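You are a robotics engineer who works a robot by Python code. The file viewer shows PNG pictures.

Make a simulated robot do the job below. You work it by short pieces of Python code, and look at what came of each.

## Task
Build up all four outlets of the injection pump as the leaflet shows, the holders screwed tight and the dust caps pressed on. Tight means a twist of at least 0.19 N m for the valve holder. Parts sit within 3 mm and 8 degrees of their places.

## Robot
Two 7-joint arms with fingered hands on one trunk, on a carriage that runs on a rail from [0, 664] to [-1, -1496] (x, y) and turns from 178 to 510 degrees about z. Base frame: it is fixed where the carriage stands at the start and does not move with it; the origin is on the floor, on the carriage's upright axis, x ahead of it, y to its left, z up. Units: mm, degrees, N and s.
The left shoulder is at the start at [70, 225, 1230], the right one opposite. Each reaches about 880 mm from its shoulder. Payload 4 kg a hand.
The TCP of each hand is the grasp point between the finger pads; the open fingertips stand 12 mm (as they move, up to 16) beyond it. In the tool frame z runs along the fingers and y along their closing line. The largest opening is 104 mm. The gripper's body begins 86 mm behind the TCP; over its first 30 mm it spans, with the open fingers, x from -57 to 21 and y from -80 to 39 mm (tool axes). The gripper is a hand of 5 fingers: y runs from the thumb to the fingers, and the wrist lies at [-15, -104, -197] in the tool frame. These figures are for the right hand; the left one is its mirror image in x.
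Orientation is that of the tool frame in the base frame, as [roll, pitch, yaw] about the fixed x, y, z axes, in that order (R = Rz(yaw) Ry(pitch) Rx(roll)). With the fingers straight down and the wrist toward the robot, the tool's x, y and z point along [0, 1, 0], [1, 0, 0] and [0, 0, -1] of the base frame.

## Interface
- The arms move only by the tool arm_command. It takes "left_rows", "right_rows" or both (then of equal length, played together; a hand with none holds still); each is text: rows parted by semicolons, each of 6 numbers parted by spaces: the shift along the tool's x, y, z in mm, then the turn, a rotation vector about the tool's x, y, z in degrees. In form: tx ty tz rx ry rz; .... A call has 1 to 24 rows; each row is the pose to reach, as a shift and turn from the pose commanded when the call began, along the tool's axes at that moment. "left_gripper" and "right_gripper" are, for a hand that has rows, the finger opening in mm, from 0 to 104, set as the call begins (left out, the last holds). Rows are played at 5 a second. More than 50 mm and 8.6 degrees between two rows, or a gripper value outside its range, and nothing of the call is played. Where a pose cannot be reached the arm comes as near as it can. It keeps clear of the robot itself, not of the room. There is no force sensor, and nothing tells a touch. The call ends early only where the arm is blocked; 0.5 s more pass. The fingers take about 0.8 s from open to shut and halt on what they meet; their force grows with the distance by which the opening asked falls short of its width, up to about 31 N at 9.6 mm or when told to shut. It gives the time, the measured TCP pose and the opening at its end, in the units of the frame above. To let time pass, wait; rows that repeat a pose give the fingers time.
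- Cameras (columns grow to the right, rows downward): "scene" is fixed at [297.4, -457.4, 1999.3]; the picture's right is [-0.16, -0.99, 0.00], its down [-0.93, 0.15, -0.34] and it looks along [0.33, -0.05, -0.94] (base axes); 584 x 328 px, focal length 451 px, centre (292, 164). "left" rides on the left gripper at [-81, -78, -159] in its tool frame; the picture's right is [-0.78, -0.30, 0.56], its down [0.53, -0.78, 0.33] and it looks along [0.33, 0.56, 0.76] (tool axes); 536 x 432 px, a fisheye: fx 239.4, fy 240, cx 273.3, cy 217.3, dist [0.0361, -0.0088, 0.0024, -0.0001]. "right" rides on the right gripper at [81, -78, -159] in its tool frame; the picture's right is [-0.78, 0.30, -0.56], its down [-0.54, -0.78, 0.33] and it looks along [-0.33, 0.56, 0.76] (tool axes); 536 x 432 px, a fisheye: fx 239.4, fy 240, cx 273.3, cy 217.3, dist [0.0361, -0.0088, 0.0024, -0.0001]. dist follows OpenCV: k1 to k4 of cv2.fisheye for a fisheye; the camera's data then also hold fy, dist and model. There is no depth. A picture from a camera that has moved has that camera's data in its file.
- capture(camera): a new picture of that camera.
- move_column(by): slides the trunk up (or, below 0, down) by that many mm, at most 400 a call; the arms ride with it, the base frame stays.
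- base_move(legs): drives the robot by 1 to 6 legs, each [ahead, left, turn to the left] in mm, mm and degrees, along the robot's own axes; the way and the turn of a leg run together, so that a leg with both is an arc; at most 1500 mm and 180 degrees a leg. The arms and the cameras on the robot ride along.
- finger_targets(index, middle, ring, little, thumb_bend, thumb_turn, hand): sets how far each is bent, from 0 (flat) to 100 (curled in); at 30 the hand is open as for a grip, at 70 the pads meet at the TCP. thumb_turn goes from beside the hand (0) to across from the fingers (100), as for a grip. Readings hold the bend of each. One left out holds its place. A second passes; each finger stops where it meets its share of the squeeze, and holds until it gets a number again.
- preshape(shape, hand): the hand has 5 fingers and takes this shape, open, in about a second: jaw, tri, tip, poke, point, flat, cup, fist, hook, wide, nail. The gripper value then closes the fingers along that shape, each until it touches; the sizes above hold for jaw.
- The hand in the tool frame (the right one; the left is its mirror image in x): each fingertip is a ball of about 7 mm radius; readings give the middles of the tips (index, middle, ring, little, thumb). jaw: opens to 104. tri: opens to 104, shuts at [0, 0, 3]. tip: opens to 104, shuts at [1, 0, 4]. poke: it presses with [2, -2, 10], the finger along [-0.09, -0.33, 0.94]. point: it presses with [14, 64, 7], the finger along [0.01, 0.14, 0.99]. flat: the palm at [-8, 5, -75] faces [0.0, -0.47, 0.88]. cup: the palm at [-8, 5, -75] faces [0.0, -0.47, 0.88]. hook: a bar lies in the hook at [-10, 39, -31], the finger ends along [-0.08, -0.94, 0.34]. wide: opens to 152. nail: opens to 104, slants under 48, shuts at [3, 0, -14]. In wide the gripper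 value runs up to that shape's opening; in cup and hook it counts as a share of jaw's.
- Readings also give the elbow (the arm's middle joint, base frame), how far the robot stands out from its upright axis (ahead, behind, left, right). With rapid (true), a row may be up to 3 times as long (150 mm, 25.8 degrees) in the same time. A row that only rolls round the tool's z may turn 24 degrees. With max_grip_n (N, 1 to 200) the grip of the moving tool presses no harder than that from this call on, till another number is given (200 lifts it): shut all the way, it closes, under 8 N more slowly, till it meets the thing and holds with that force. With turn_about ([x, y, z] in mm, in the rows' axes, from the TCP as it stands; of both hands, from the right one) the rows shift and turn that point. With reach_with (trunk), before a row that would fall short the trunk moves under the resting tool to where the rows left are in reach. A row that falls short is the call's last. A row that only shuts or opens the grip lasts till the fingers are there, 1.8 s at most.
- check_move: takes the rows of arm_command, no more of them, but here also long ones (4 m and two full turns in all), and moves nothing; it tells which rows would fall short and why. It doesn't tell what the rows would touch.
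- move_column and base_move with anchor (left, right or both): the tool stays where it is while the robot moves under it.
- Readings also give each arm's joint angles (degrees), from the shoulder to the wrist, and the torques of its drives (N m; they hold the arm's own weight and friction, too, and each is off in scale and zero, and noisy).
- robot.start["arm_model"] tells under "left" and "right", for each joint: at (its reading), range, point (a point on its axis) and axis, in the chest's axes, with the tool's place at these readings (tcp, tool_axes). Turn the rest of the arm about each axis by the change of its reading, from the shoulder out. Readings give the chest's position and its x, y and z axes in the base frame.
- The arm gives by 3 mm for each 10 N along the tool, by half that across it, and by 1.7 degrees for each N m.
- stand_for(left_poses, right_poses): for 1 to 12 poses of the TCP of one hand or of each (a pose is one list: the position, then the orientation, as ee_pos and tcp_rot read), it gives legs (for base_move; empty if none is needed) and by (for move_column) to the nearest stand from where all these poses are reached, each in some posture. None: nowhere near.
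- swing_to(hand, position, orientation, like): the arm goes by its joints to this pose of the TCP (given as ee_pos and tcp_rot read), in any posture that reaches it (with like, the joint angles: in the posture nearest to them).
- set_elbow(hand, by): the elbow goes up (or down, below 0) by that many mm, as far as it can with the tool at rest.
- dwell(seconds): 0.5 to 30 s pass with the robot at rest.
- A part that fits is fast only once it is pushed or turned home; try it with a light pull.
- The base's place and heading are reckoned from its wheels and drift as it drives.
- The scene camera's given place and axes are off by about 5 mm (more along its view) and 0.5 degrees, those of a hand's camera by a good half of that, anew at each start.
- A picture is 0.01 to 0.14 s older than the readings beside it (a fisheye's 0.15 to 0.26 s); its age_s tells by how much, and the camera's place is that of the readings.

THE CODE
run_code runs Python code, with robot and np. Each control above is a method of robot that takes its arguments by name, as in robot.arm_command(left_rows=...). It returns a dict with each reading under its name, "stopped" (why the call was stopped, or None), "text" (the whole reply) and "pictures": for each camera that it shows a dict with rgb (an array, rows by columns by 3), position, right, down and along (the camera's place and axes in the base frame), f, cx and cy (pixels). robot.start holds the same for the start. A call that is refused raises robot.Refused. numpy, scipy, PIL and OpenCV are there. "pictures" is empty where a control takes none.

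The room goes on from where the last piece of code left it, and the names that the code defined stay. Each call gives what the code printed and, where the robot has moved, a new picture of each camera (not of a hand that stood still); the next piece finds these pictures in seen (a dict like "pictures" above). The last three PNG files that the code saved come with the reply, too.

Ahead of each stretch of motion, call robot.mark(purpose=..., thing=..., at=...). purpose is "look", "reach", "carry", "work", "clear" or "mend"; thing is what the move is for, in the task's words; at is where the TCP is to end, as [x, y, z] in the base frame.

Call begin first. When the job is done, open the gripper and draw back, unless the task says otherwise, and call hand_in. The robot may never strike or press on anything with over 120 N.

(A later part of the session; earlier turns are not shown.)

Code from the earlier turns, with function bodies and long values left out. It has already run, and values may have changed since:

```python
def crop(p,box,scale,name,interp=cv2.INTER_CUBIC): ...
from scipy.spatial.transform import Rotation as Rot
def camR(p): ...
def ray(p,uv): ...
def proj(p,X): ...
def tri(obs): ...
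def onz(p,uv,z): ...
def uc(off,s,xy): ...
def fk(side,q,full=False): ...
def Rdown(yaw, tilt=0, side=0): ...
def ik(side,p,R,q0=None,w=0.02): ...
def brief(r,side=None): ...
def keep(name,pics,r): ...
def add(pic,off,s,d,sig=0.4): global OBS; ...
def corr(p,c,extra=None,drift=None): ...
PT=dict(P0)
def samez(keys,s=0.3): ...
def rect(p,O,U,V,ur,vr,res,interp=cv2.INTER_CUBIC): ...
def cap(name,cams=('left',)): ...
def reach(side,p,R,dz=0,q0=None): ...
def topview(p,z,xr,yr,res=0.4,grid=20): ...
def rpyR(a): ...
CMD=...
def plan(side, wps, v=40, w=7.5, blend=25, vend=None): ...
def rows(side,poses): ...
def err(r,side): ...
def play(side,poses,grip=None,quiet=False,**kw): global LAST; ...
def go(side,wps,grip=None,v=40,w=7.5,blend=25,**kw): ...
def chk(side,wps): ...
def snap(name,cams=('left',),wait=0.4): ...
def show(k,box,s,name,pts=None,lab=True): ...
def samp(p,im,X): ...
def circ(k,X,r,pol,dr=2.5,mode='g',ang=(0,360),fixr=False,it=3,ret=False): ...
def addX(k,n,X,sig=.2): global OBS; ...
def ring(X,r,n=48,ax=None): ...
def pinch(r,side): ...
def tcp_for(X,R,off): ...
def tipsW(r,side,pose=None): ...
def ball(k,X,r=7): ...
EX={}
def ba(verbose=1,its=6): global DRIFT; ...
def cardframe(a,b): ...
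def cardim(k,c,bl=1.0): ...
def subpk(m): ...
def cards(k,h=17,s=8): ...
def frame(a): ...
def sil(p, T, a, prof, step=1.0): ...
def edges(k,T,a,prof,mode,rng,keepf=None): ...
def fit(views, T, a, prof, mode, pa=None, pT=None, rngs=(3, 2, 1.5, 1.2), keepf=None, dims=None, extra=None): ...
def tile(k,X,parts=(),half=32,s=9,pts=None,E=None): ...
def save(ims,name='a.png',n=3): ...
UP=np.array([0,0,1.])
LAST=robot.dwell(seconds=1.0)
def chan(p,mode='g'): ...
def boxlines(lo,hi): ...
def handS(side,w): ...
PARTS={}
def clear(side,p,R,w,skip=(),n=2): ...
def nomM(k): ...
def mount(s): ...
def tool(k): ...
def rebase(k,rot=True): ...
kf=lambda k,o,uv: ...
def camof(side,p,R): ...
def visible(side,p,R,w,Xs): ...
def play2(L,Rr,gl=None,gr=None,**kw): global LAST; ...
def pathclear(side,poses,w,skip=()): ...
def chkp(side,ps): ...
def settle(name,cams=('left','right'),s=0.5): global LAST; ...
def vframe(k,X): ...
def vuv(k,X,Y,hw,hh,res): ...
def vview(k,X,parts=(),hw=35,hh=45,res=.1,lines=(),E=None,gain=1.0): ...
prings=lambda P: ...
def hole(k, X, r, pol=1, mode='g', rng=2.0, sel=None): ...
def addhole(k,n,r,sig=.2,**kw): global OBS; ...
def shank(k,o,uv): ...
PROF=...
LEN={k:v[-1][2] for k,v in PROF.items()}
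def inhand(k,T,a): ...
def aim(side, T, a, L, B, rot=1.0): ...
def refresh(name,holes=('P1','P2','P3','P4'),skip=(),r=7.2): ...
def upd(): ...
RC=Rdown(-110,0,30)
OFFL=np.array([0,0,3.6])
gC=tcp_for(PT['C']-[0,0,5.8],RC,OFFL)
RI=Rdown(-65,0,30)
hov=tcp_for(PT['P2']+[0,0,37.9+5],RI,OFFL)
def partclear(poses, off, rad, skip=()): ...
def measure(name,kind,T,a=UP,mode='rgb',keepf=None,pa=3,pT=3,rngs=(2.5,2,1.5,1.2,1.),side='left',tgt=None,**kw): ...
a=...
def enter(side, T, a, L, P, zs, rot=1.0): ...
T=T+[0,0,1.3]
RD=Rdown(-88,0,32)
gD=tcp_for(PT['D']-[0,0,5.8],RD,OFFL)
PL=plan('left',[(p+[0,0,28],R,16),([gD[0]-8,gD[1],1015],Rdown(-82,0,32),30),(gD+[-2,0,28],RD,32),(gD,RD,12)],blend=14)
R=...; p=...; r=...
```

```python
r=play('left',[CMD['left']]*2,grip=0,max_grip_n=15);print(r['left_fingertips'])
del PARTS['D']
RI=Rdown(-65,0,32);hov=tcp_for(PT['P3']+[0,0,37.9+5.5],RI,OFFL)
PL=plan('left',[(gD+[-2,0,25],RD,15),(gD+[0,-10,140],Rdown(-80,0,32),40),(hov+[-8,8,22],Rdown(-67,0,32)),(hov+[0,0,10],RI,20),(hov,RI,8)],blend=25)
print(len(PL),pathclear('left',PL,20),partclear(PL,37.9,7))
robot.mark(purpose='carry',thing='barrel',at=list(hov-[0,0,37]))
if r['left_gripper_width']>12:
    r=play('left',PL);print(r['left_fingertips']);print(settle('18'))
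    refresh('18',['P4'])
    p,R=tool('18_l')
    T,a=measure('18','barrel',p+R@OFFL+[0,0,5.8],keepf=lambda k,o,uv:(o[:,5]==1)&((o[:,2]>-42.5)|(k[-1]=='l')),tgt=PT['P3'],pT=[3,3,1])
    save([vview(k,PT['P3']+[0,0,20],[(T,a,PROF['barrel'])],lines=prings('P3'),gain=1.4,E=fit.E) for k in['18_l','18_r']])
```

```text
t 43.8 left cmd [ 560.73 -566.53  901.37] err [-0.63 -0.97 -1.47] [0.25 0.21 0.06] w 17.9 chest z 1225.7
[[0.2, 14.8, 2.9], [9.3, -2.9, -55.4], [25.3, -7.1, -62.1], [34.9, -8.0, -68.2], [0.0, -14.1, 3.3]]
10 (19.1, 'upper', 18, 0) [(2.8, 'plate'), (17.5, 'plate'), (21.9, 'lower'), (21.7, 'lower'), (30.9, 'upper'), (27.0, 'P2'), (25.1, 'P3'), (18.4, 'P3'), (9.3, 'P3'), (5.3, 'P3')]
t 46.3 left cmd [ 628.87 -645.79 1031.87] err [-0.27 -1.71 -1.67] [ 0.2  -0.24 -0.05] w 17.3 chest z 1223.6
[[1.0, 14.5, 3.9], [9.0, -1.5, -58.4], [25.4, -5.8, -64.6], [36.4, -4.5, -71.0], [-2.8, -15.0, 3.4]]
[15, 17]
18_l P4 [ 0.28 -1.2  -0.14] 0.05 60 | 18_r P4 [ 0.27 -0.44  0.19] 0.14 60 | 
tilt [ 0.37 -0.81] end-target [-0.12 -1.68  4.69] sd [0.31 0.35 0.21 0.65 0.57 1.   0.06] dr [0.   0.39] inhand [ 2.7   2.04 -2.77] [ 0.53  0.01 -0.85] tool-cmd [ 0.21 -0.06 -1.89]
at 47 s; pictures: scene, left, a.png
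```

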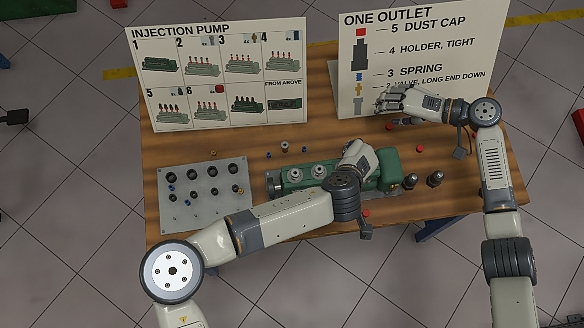

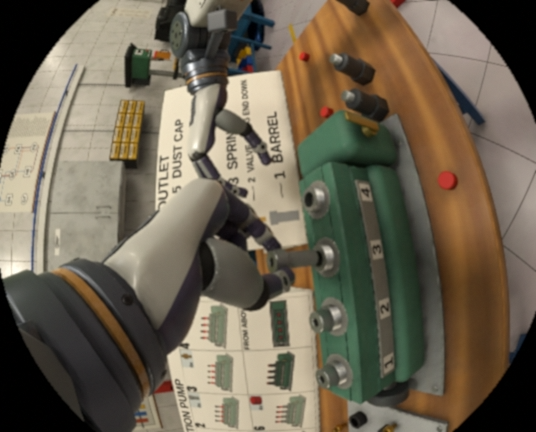

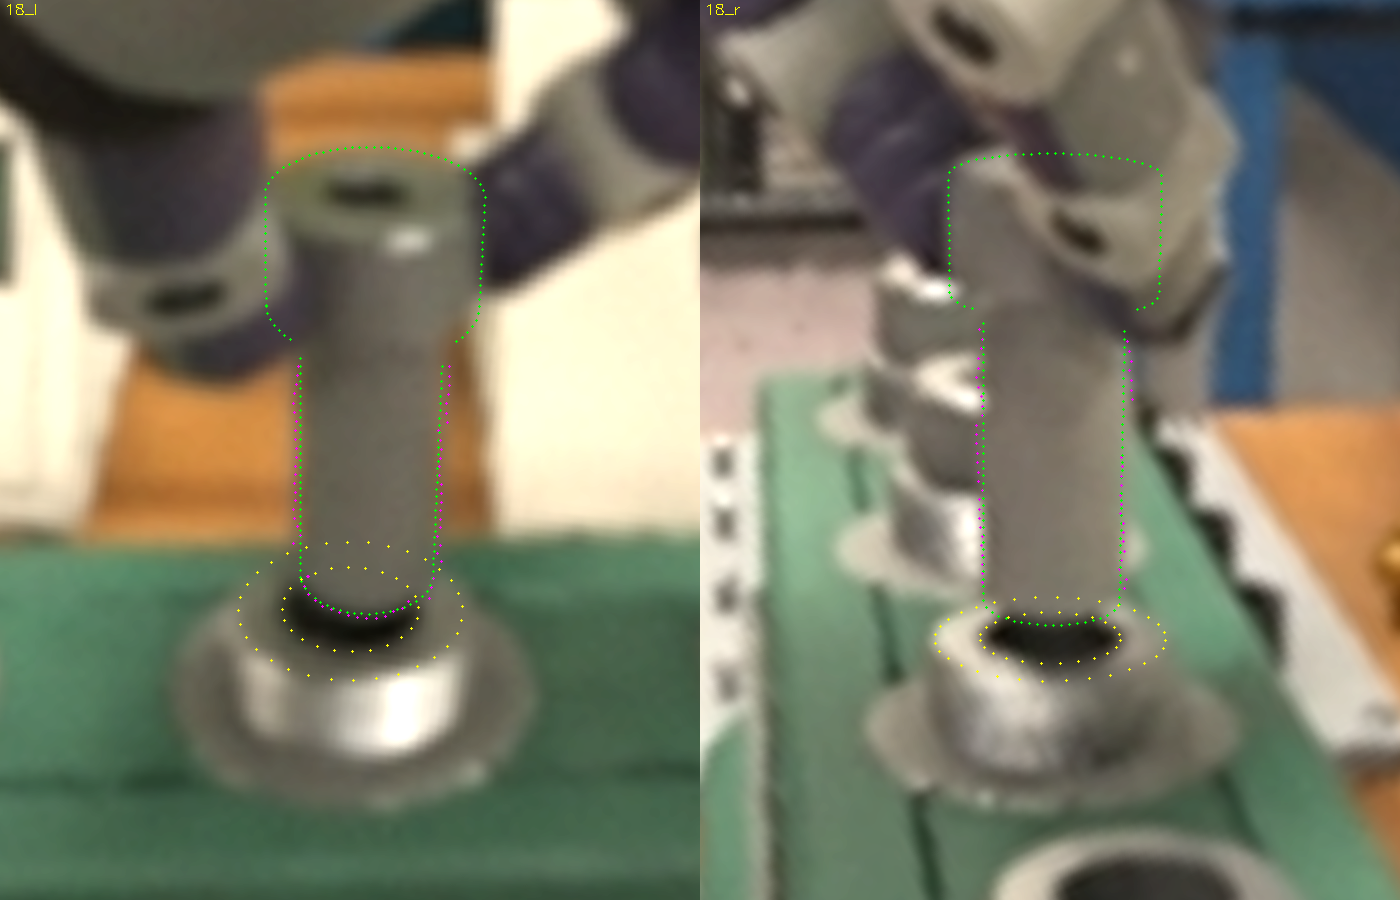

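```python
OFFL=np.array([0,1.5,3.6])
r=enter('left',T,a,43.7,PT['P3'],[3.5,2,-1,-4,-7])
snap('19',('left','right'));cards('19_l'),cards('19_r');ba(0)
save([vview(k,PT['P3']+[0,0,20],[(PT['P3']+[0,0,36.7],UP,PROF['barrel'])],lines=prings('P3'),gain=1.4,res=.16) for k in['19_l','19_r']])
for yaw,s in [(-45,0),(-45,10),(-45,20),(-60,10),(-60,20),(-70,15),(-30,10)]:
    R=Rdown(yaw,0,s);g=tcp_for(PT['B']-[0,0,5.8],R,OFFL);q,e=reach('left',g,R);print(yaw,s,clear('left',g,R,30,skip=['B'],n=3),'%.0f'%e,np.round(q))
```

```text
t 48.3 left cmd [ 628.72 -643.52 1020.15] err [-1.32 -1.58  2.35] [ 0.06 -0.42 -0.14] w 17.2 chest z 1223.2
-45 0 [(21.5, 'S3', 7), (30.0, 'upper', 12), (30.5, 'table', 0)] 0 [ 62.   7. -44.  44.  55. -61. -24.]
-45 10 [(17.5, 'upper', 23), (21.7, 'S3', 7), (25.7, 'P1', 38)] 0 [ 62.  10. -53.  53.  49. -57. -16.]
-45 20 [(6.8, 'upper', 23), (13.5, 'P1', 23), (20.9, 'lower', 11)] 0 [ 62.  12. -60.  60.  39. -56.  -7.]
-60 10 [(18.5, 'S3', 7), (26.7, 'upper', 23), (28.2, 'P1', 38)] 0 [ 62.   8. -46.  47.  58. -60. -41.]
-60 20 [(10.4, 'upper', 23), (18.6, 'P1', 38), (18.7, 'S3', 7)] 0 [ 61.  13. -55.  58.  52. -54. -32.]
-70 15 [(17.5, 'S3', 7), (27.6, 'upper', 23), (27.8, 'S4', 0)] 0 [ 61.   8. -45.  47.  61. -60. -54.]
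-30 10 [(14.0, 'upper', 12), (18.4, 'P1', 23), (22.6, 'lower', 11)] 0 [ 62.   9. -56.  56.  37. -60.   7.]
at 48 s; pictures: scene, left, a.png
```

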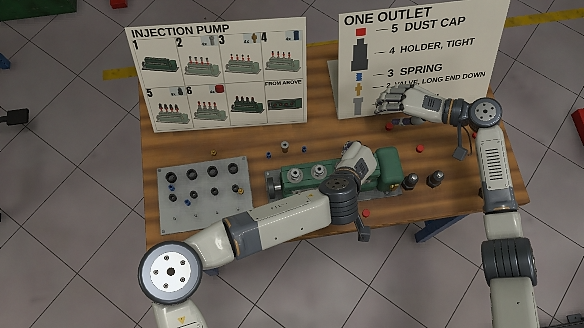

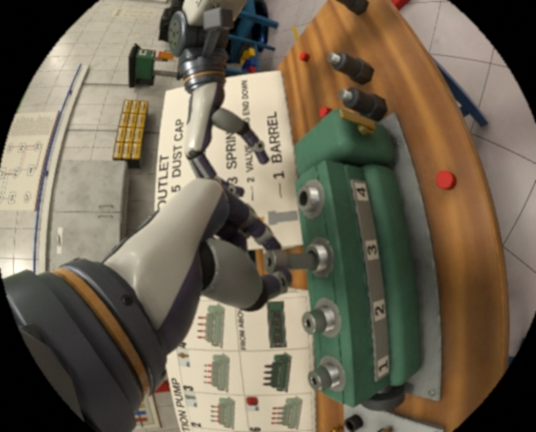

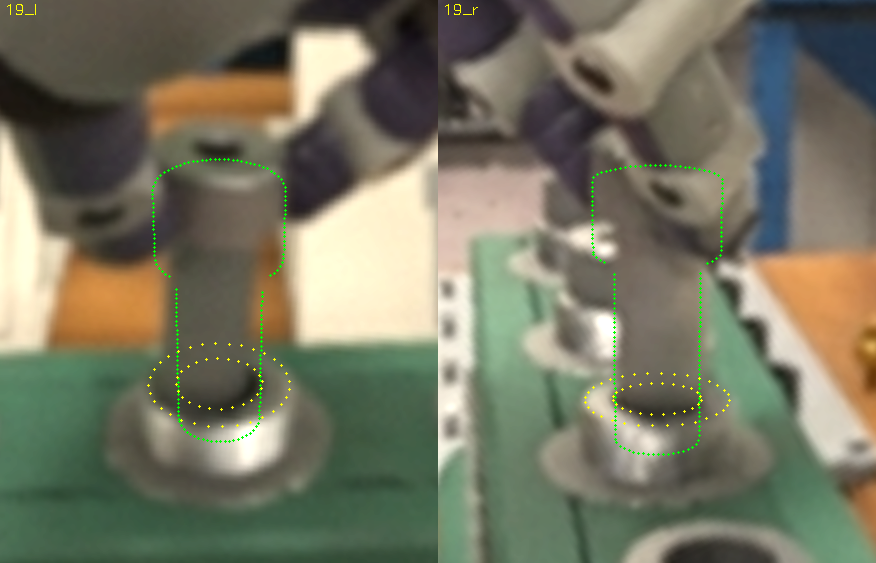

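```python
print(tool('19_l')[0]-CMD['left'][0],LAST['left_fingertips'])
robot.mark(purpose='mend',thing='barrel',at=list(CMD['left'][0]+[0,0,10]))
p,R=CMD['left']
r=play('left',[(p+[0,0,z],R) for z in (5,10)]);print(r['left_fingertips']);print(settle('20'))
refresh('20',['P4'])
p,R=tool('20_l')
T,a=measure('20','barrel',p+R@OFFL+[0,0,7],keepf=lambda k,o,uv:(o[:,5]==1)&((o[:,2]>-42.5)|(k[-1]=='l')),tgt=PT['P3'],pT=[3,3,2])
save([vview(k,PT['P3']+[0,0,20],[(T,a,PROF['barrel'])],lines=prings('P3'),gain=1.4,E=fit.E) for k in['20_l','20_r']])
```

```text
[-0.85 -0.32  2.98] [[1.0, 14.5, 3.9], [9.0, -1.5, -58.4], [25.4, -5.8, -64.6], [36.4, -4.5, -71.0], [1.0, -13.9, 2.3]]
t 49.2 left cmd [ 628.72 -643.52 1030.15] err [-0.72 -0.48 -2.95] [ 0.32  0.03 -0.17] w 17.1 chest z 1222.4
[[1.0, 14.5, 3.9], [9.0, -1.5, -58.4], [25.4, -5.8, -64.6], [36.4, -4.5, -71.0], [1.0, -13.9, 2.3]]
[17, 16]
20_l P4 [-0.11 -1.01 -0.17] 0.10 60 | 20_r P4 [ 0.21 -1.11  0.14] 0.10 60 | 
tilt [ 1.42 -2.61] end-target [0.6  3.05 2.8 ] sd [0.36 0.36 0.21 0.65 0.67 1.   0.06] dr [-0.    0.36] inhand [ 4.39  2.5  -2.7 ] [ 0.53  0.06 -0.84] tool-cmd [ 0.31  0.73 -3.02]
at 50 s; pictures: scene, left, a.png
```

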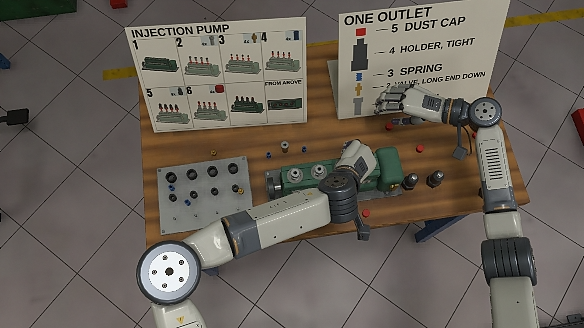

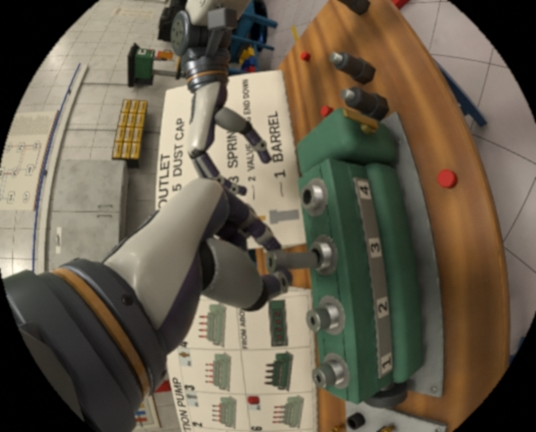

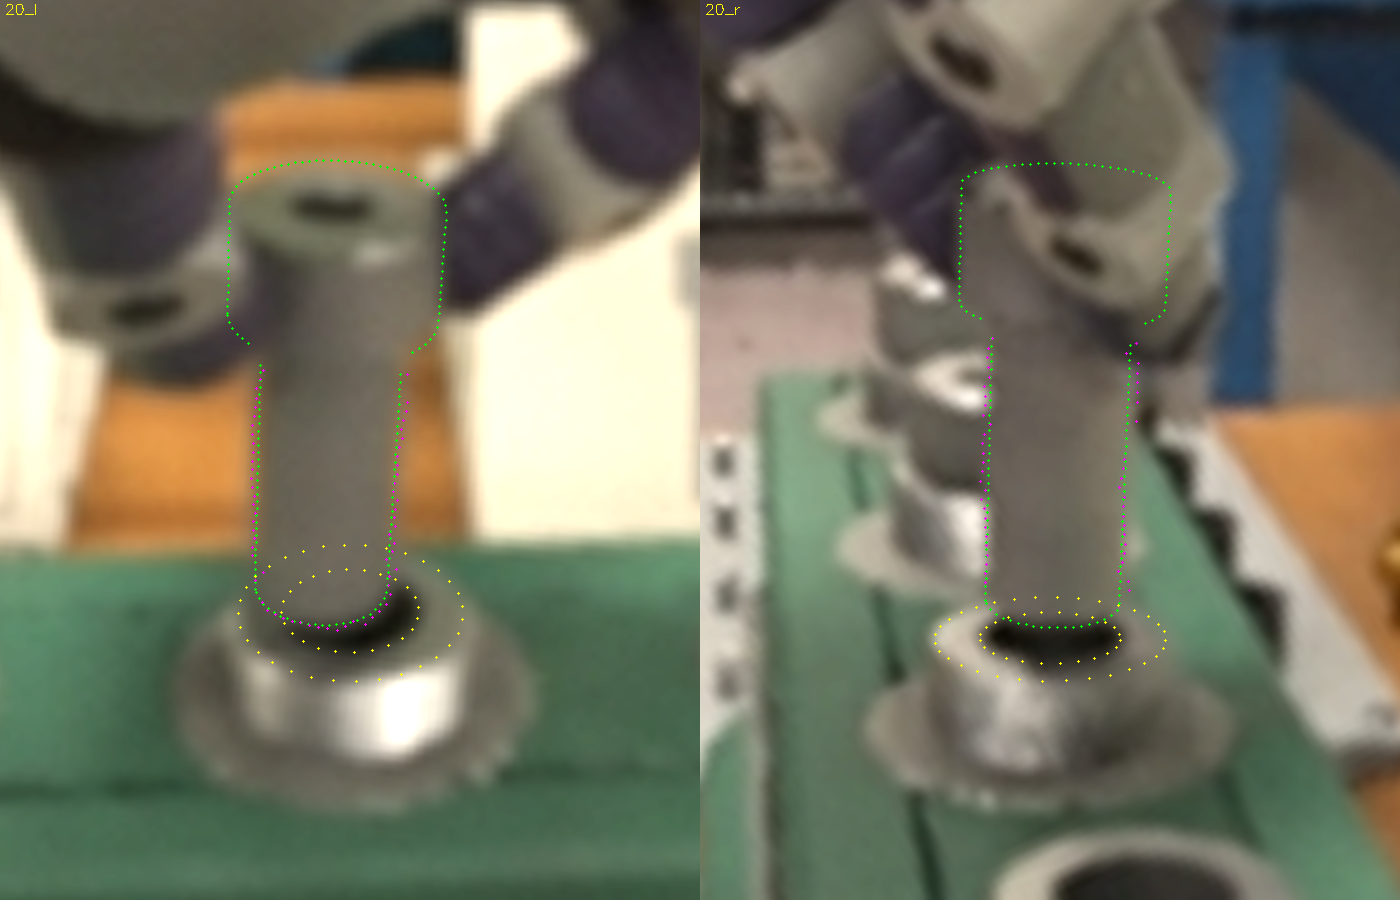

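```python
r=enter('left',T,a,43.7,PT['P3'],[4.5,4,2.2])
print(settle('21'));refresh('21',['P4'])
p,R=tool('21_l')
T,a=measure('21','barrel',PT['P3']+[0,0,46],keepf=lambda k,o,uv:(o[:,5]==1)&((o[:,2]>-42.5)|(k[-1]=='l')),tgt=PT['P3'],pT=[3,3,2])
save([vview(k,PT['P3']+[0,0,20],[(T,a,PROF['barrel'])],lines=prings('P3'),gain=1.4,E=fit.E) for k in['21_l','21_r']])
```

```text
t 50.7 left cmd [ 627.07 -644.66 1029.5 ] err [-0.77  0.36 -3.  ] [ 0.44  0.   -0.07] w 17.1 chest z 1222.5
[14, 16]
21_l P4 [ 0.16 -1.04 -0.16] 0.10 60 | 21_r P4 [ 0.4  -0.83  0.17] 0.15 60 | 
tilt [0.22 0.41] end-target [-0.38  0.28  2.98] sd [0.35 0.43 0.2  0.76 0.64 1.   0.06] dr [0.   0.31] inhand [ 4.63  2.01 -3.03] [ 0.54  0.05 -0.84] tool-cmd [ 0.29  0.68 -2.63]
at 51 s; pictures: scene, a.png
```

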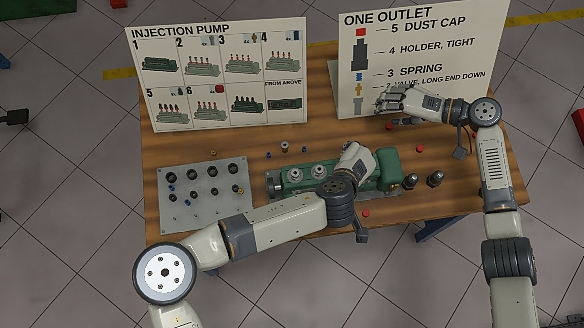

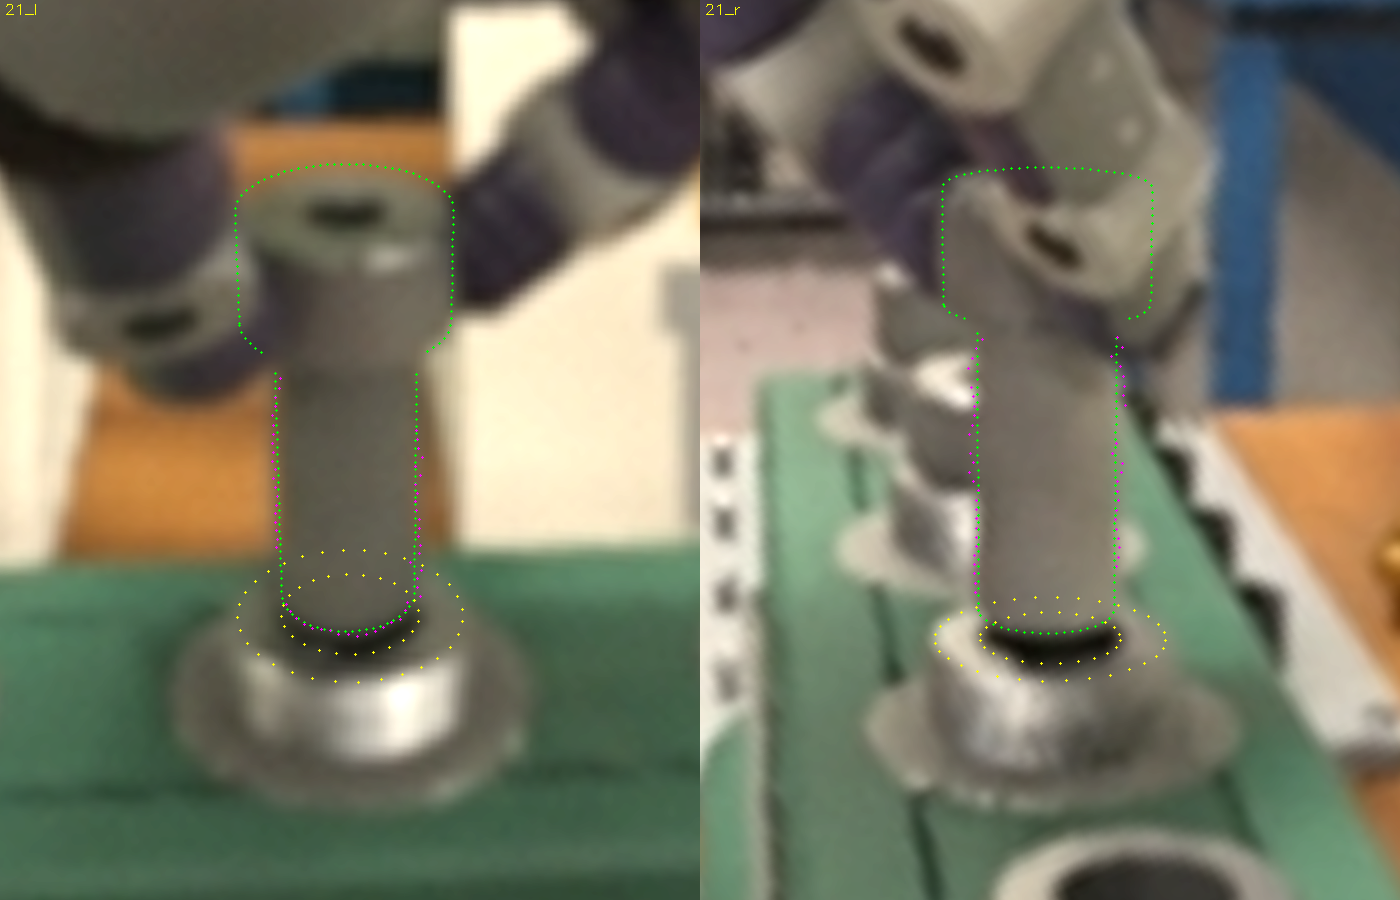

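```python
robot.mark(purpose='carry',thing='barrel',at=list(CMD['left'][0]-[0,0,35]))
r=enter('left',T,a,43.7,PT['P3']+[0,-.1,0],[1,-1.5,-4.5],rot=0)
snap('22',('left','right'));cards('22_l'),cards('22_r');ba(0);print(tool('22_l')[0]-CMD['left'][0])
save([vview(k,PT['P3']+[0,0,20],[(PT['P3']+[0,0,38.2],UP,PROF['barrel'])],lines=prings('P3'),gain=1.4,res=.16) for k in['22_l','22_r']])
```

```text
t 52.1 left cmd [ 627.45 -645.03 1022.03] err [0.15 0.43 2.37] [ 0.21 -0.12 -0.13] w 16.5 chest z 1222.5
[0.29 0.42 1.3 ]
at 52 s; pictures: scene, left, a.png
```

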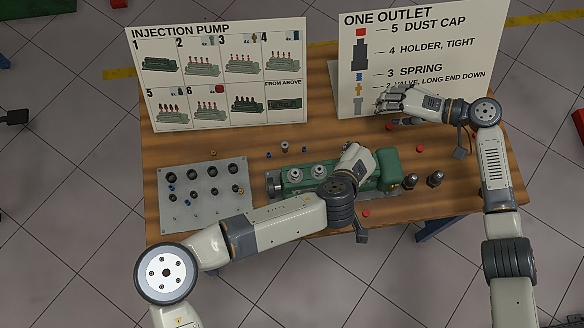

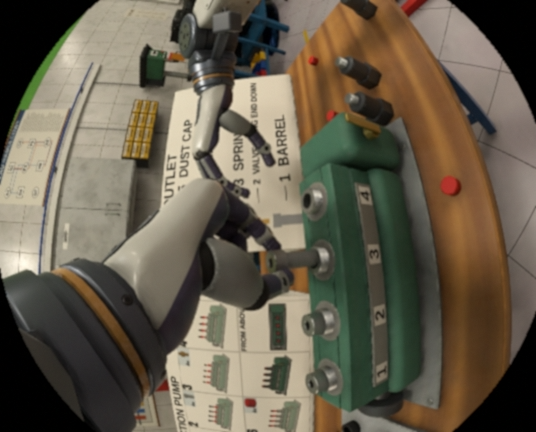

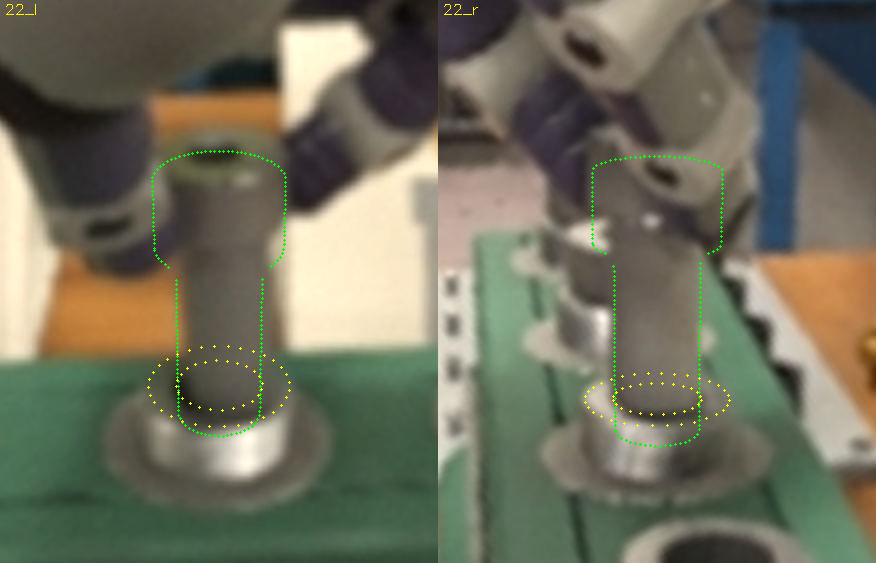

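```python
refresh('22',['P4'])
T,a=measure('22','barrel',PT['P3']+[0,0,43.7],keepf=lambda k,o,uv:(o[:,5]==1)&((o[:,2]>-40)),tgt=PT['P3'],pT=[3,3,.2])
save([vview(k,PT['P3']+[0,0,3],[(T,a,PROF['barrel'])],hw=22,hh=20,res=.06,lines=prings('P3'),gain=1.5,E=fit.E) for k in['22_l','22_r','21_l','21_r']],n=2)
print(LAST['left_fingertips'],PT['P3'],[ (k,EX[k]) for k in ['20_l','21_l','22_l']])
```

```text
22_l P4 [ 0.73  0.53 -0.2 ] 0.05 60 | 22_r P4 [ 0.07 -0.4   0.14] 0.13 60 | 
tilt [-1.31  1.11] end-target [-0.48 -1.93  0.02] sd [0.39 0.43 0.2  0.87 0.75 1.   0.07] dr [0.   0.28] inhand [ 3.19  1.96 -4.1 ] [ 0.53  0.03 -0.85] tool-cmd [0.37 0.11 1.67]
[[1.0, 14.5, 3.9], [9.0, -1.5, -58.4], [25.4, -5.8, -64.6], [36.4, -4.5, -71.0], [-0.2, -14.0, 3.1]] [ 630.44 -645.11  985.28] [('20_l', array([ 0.74,  0.66, -0.48, -0.04,  0.06,  0.01])), ('21_l', array([ 0.52,  0.83, -0.29, -0.04, -0.03, -0.02])), ('22_l', array([-0.44, -0.53,  1.09, -0.02,  0.03,  0.05]))]
at 52 s; pictures: a.png
```

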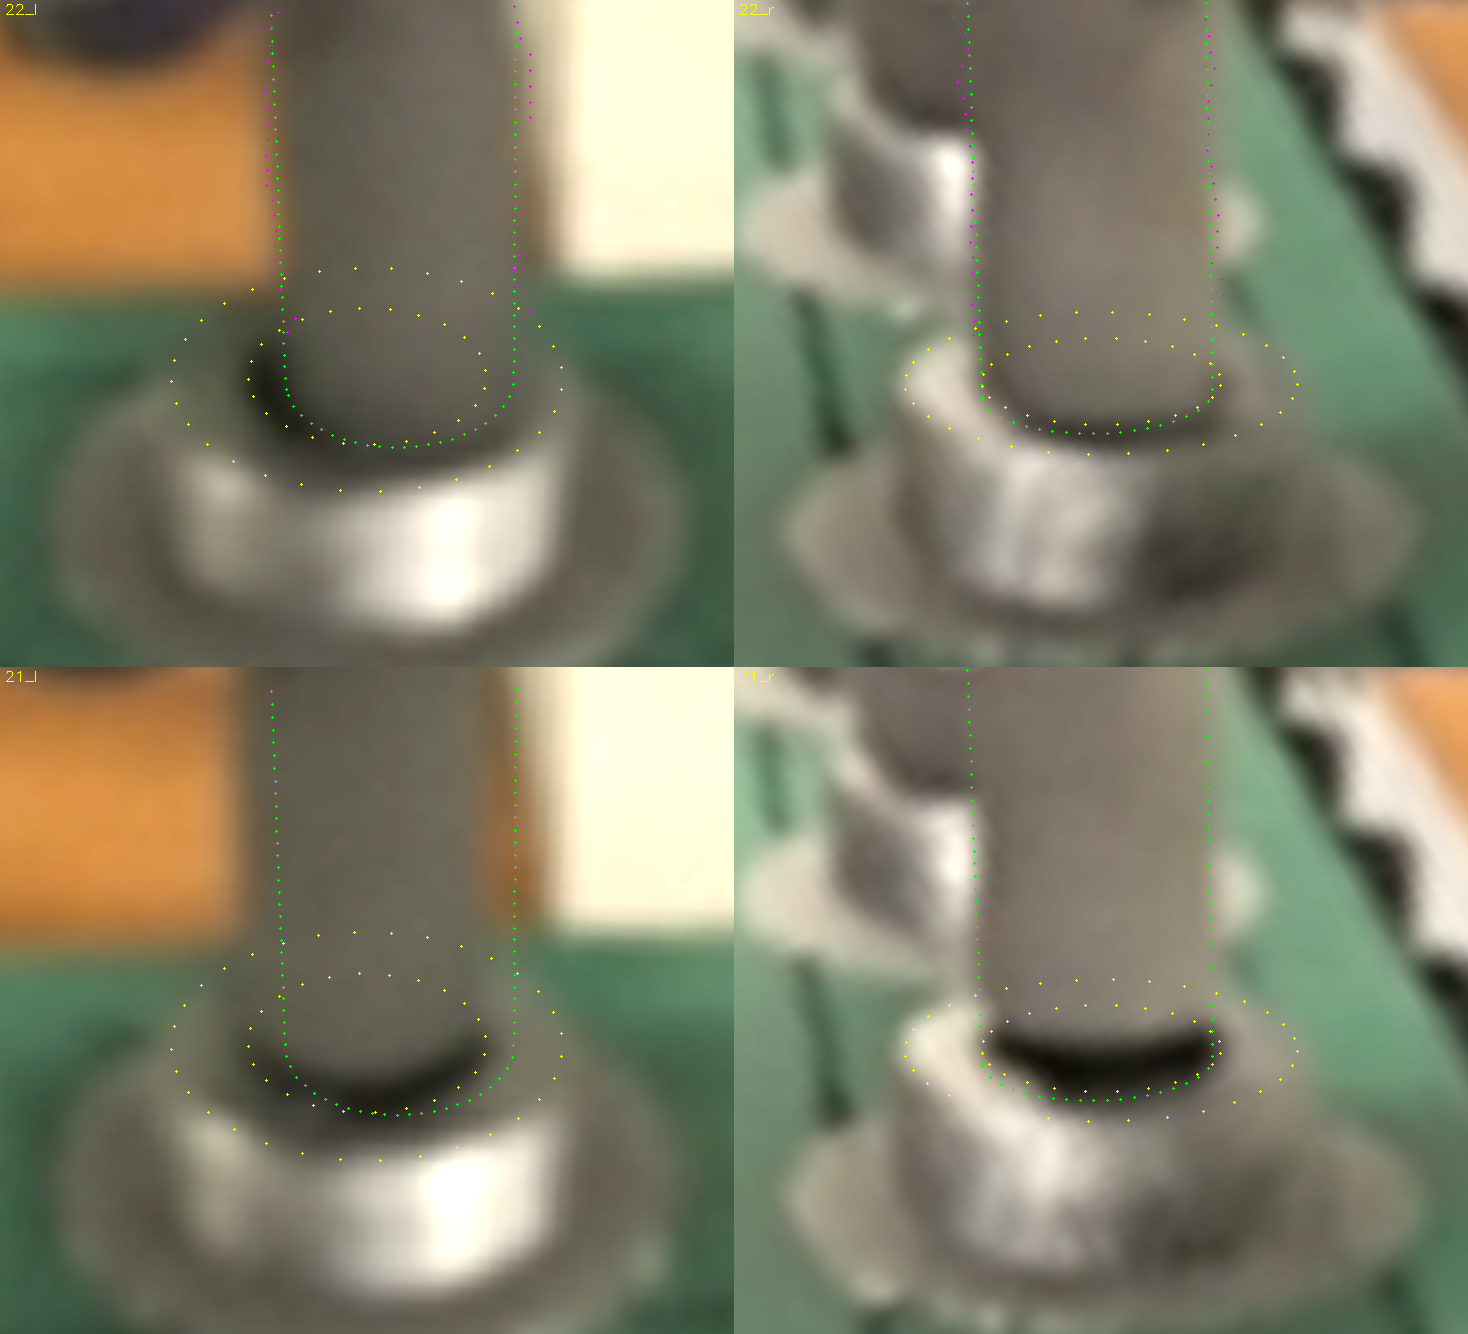

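```python
robot.mark(purpose='mend',thing='barrel',at=list(CMD['left'][0]+[0,0,6]))
p,R=CMD['left']
q1=aim('left',T,a,43.7,PT['P3'],1.0)
r=play('left',[(p+[0,0,6],R)]+[(q1[0]+[0,0,z],q1[1]) for z in (11,9,7,5.8)])
print(settle('23'));refresh('23',['P4'])
T,a=measure('23','barrel',PT['P3']+[0,0,45.5],keepf=lambda k,o,uv:(o[:,5]==1)&((o[:,2]>-42.5)|(k[-1]=='l')),tgt=PT['P3'],pT=[3,3,2])
save([vview(k,PT['P3']+[0,0,8],[(T,a,PROF['barrel'])],hw=22,hh=24,res=.06,lines=prings('P3'),gain=1.5,E=fit.E) for k in['23_l','23_r']],n=2)
```

```text
t 53.2 left cmd [ 628.77 -643.81 1027.89] err [ 0.13 -0.19 -1.79] [0.37 0.22 0.02] w 16.5 chest z 1222.3
[16, 15]
23_l P4 [ 1.48 -0.54 -0.11] 0.10 60 | 23_r P4 [ 0.36 -0.65  0.16] 0.15 60 | 
tilt [0.25 0.79] end-target [0.65 0.02 1.39] sd [0.34 0.36 0.2  0.73 0.64 1.   0.06] dr [0.   0.29] inhand [ 3.84  1.54 -3.3 ] [ 0.53  0.02 -0.85] tool-cmd [ 0.46 -0.05 -2.43]
at 54 s; pictures: scene, a.png
```

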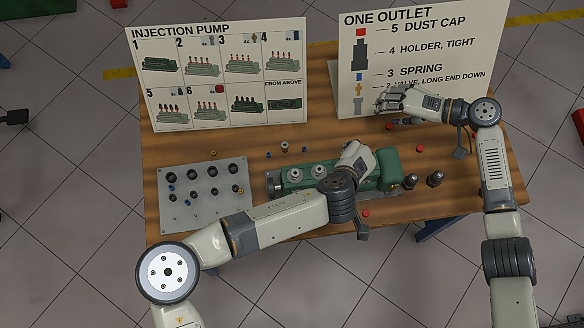

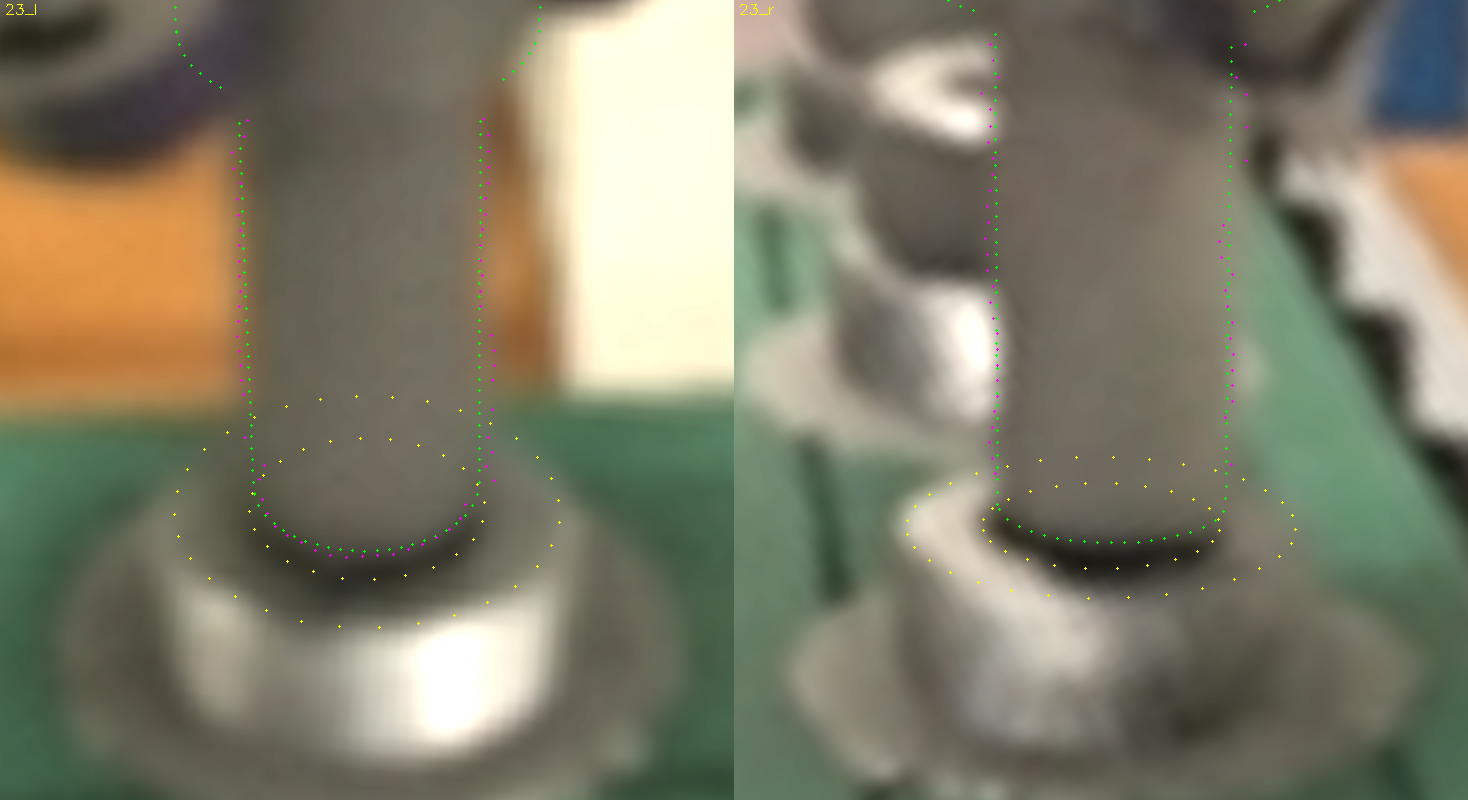

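```python
def ease(side,T,a,L,P,z0,z1,rad=.6,rot=0,depth=.9):
    o=[(0,0,z0),(0,0,.2),(rad,0,-depth*.6),(0,rad,-depth*.8),(-rad,0,-depth),(0,-rad,-depth*1.2),(0,0,-depth*1.6),(0,0,z1)]
    return play(side,[aim(side,T,a,L,P+np.array(x),rot) for x in o])
robot.mark(purpose='carry',thing='barrel',at=list(CMD['left'][0]-[0,0,33]))
r=ease('left',T,a,43.7,PT['P3']+[-.1,0,0],1.2,-3.5)
snap('24',('left','right'));cards('24_l'),cards('24_r');refresh('24',['P4']);print(tool('24_l')[0]-CMD['left'][0])
save([vview(k,PT['P3']+[0,0,20],[(PT['P3']+[0,0,39.5],UP,PROF['barrel'])],lines=prings('P3'),gain=1.4,res=.13) for k in['24_l','24_r']])
```

```text
t 55.6 left cmd [ 628.02 -643.83 1023.  ] err [-0.82 -0.17  1.  ] [ 0.3  -0.04  0.02] w 16.4 chest z 1221.4
24_l P4 [-1.19 -1.24 -0.18] 0.08 60 | 24_r P4 [ 0.23 -0.57  0.16] 0.12 60 | 
[-0.4   0.31  1.28]
at 56 s; pictures: scene, a.png
```

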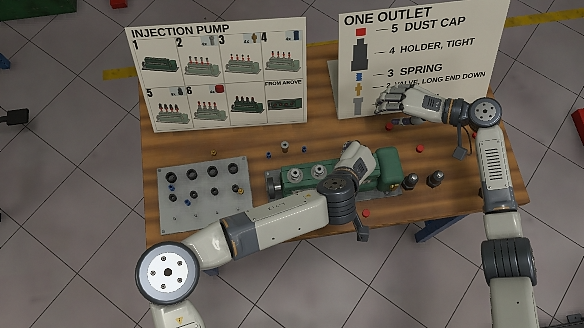

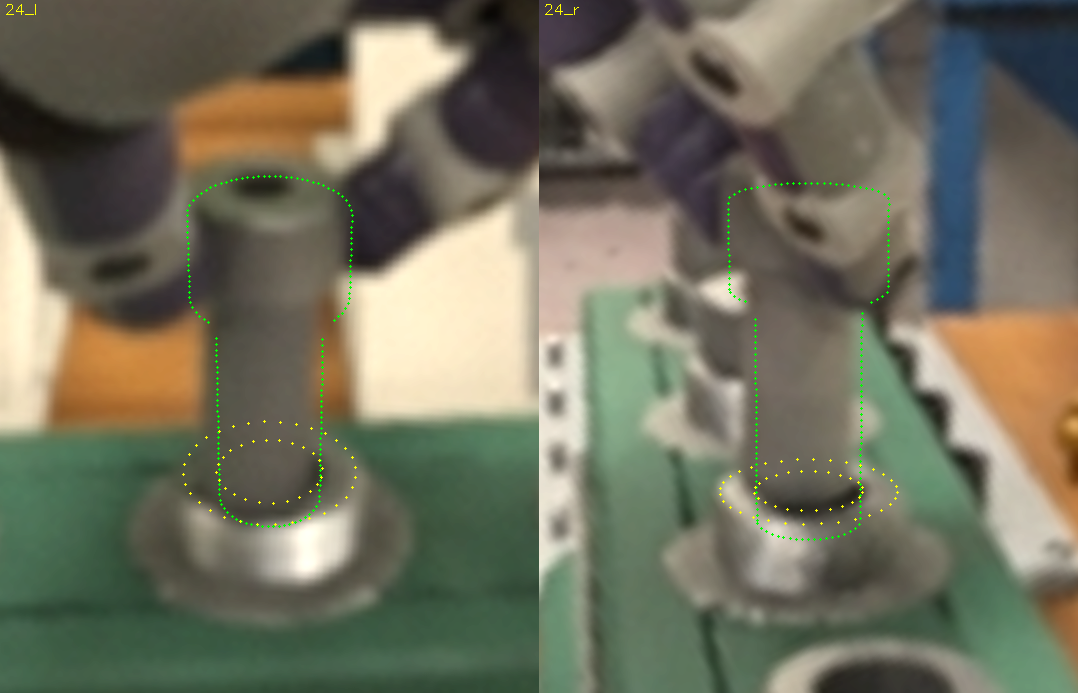

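```python
def aim2(side,T,a,L,B,a2):
    # pose that puts the part's lower end at B with its axis along a2
    p,R=CMD[side];a2=np.asarray(a2)/np.linalg.norm(a2);v=np.cross(a,a2);D=Rot.from_rotvec(v/max(np.linalg.norm(v),1e-9)*np.arcsin(min(1,np.linalg.norm(v)))).as_matrix()
    return np.asarray(B)+D@(p-(T-L*a)),D@R
def lean(u,deg):return np.array([u[0]*np.sin(np.radians(deg)),u[1]*np.sin(np.radians(deg)),np.cos(np.radians(deg))])
kfb=lambda k,o,uv:(o[:,5]==1)&((o[:,2]>-42.5)|(k[-1]=='l'))
T,a=measure('24','barrel',PT['P3']+[-.7,.7,43.7],keepf=lambda k,o,uv:(o[:,5]==1)&((o[:,2]>-40)),tgt=PT['P3'],pT=[3,3,.2])
robot.mark(purpose='mend',thing='barrel',at=list(CMD['left'][0]+[0,5,7]))
u=np.array([0,1.,0]);p,R=CMD['left']
r=play('left',[(p+[0,0,7],R),aim2('left',T,a,43.7,PT['P3']-u+[0,0,11],lean(u,4))]+[aim2('left',T,a,43.7,PT['P3']-u+[0,0,z],lean(u,8)) for z in (10,7.5)])
print(settle('25'));refresh('25',['P4'])
T,a=measure('25','barrel',PT['P3']-u+[0,0,3.3]+43.7*lean(u,8),lean(u,8),keepf=kfb,tgt=PT['P3'],pT=[3,3,2])
save([vview(k,PT['P3']+[0,0,12],[(T,a,PROF['barrel'])],hw=24,hh=28,res=.08,lines=prings('P3'),gain=1.5,E=fit.E) for k in['25_l','25_r']],n=2)
```

```text
tilt [ 0.12 -2.92] end-target [-1.4   2.39  0.06] sd [0.35 0.4  0.2  0.82 0.69 1.   0.06] dr [0.   0.29] inhand [ 3.    2.12 -3.59] [ 0.5   0.08 -0.86] tool-cmd [-0.4   0.31  1.28]
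t 56.7 left cmd [ 629.34 -640.07 1029.96] err [-0.44 -0.93 -1.26] [ 0.04  0.03 -0.03] w 16.4 chest z 1223.8
[14, 15]
25_l P4 [ 0.14 -1.54 -0.13] 0.10 60 | 25_r P4 [ 0.72 -0.4   0.21] 0.10 60 | 
tilt [ 1.42 11.76] end-target [-0.29 -3.92  3.66] sd [0.3  0.33 0.21 0.59 0.57 1.   0.06] dr [0.   0.39] inhand [ 2.76  1.3  -2.69] [ 0.55  0.03 -0.84] tool-cmd [ 0.41 -0.18 -2.03]
at 57 s; pictures: scene, left, a.png
```

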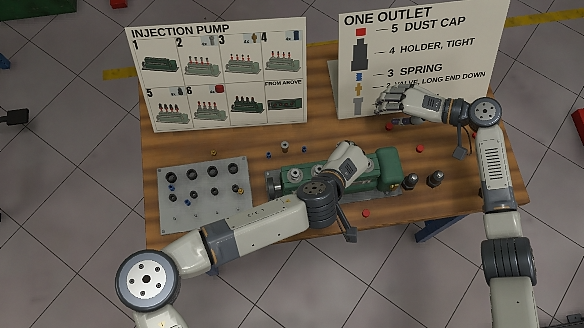

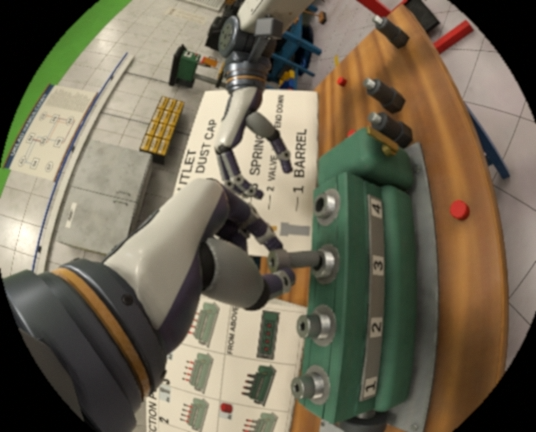

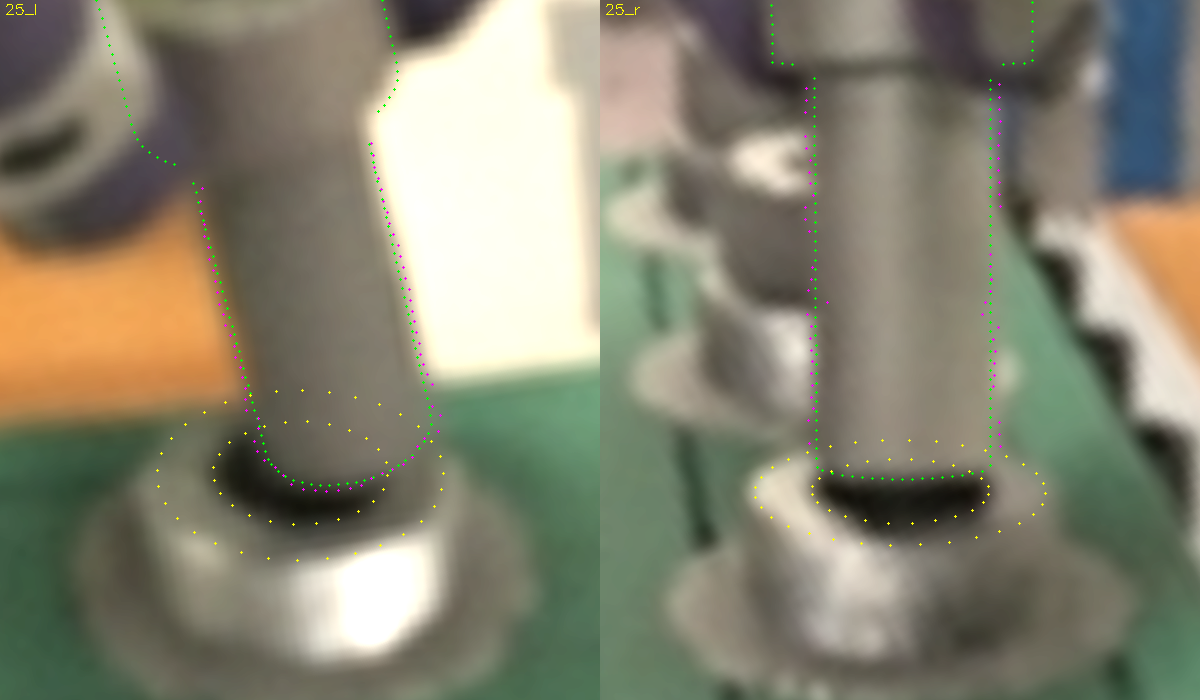

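```python
def dip(side,T,a,L,P,u,deg,r,z0,zend,off=1.2):
    h=r*np.sin(np.radians(deg))
    st=[(-off,z0,deg),(-off,h+.3,deg),(-off,0,deg),(-off*.4,-h*.7,deg),(.2,-h-.6,deg*.85),(.3,-h-1.6,deg*.5),(.1,-h-3,deg*.15),(0,zend,0)]
    return play(side,[aim2(side,T,a,L,P+u*o+[0,0,z],lean(u,d)) for o,z,d in st])
robot.mark(purpose='carry',thing='barrel',at=list(CMD['left'][0]-[0,5,35]))
r=dip('left',T,a,43.7,PT['P3'],u,9,7,3,-5.5)
snap('26',('left','right'));cards('26_l'),cards('26_r');refresh('26',['P4']);print(tool('26_l')[0]-CMD['left'][0])
save([vview(k,PT['P3']+[0,0,20],[(PT['P3']+[0,0,37.5],UP,PROF['barrel'])],lines=prings('P3'),gain=1.4,res=.13) for k in['26_l','26_r']])
```

```text
t 59.0 left cmd [ 628.59 -644.73 1021.76] err [-1.19 -1.57 -2.06] [ 0.43  0.34 -0.17] w 16.4 chest z 1226.8
26_l P4 [ 2.4   1.34 -0.24] 0.08 60 | 26_r P4 [ 0.94 -0.36  0.17] 0.14 60 | 
[ 0.77  0.1  -2.11]
at 59 s; pictures: scene, left, a.png
```

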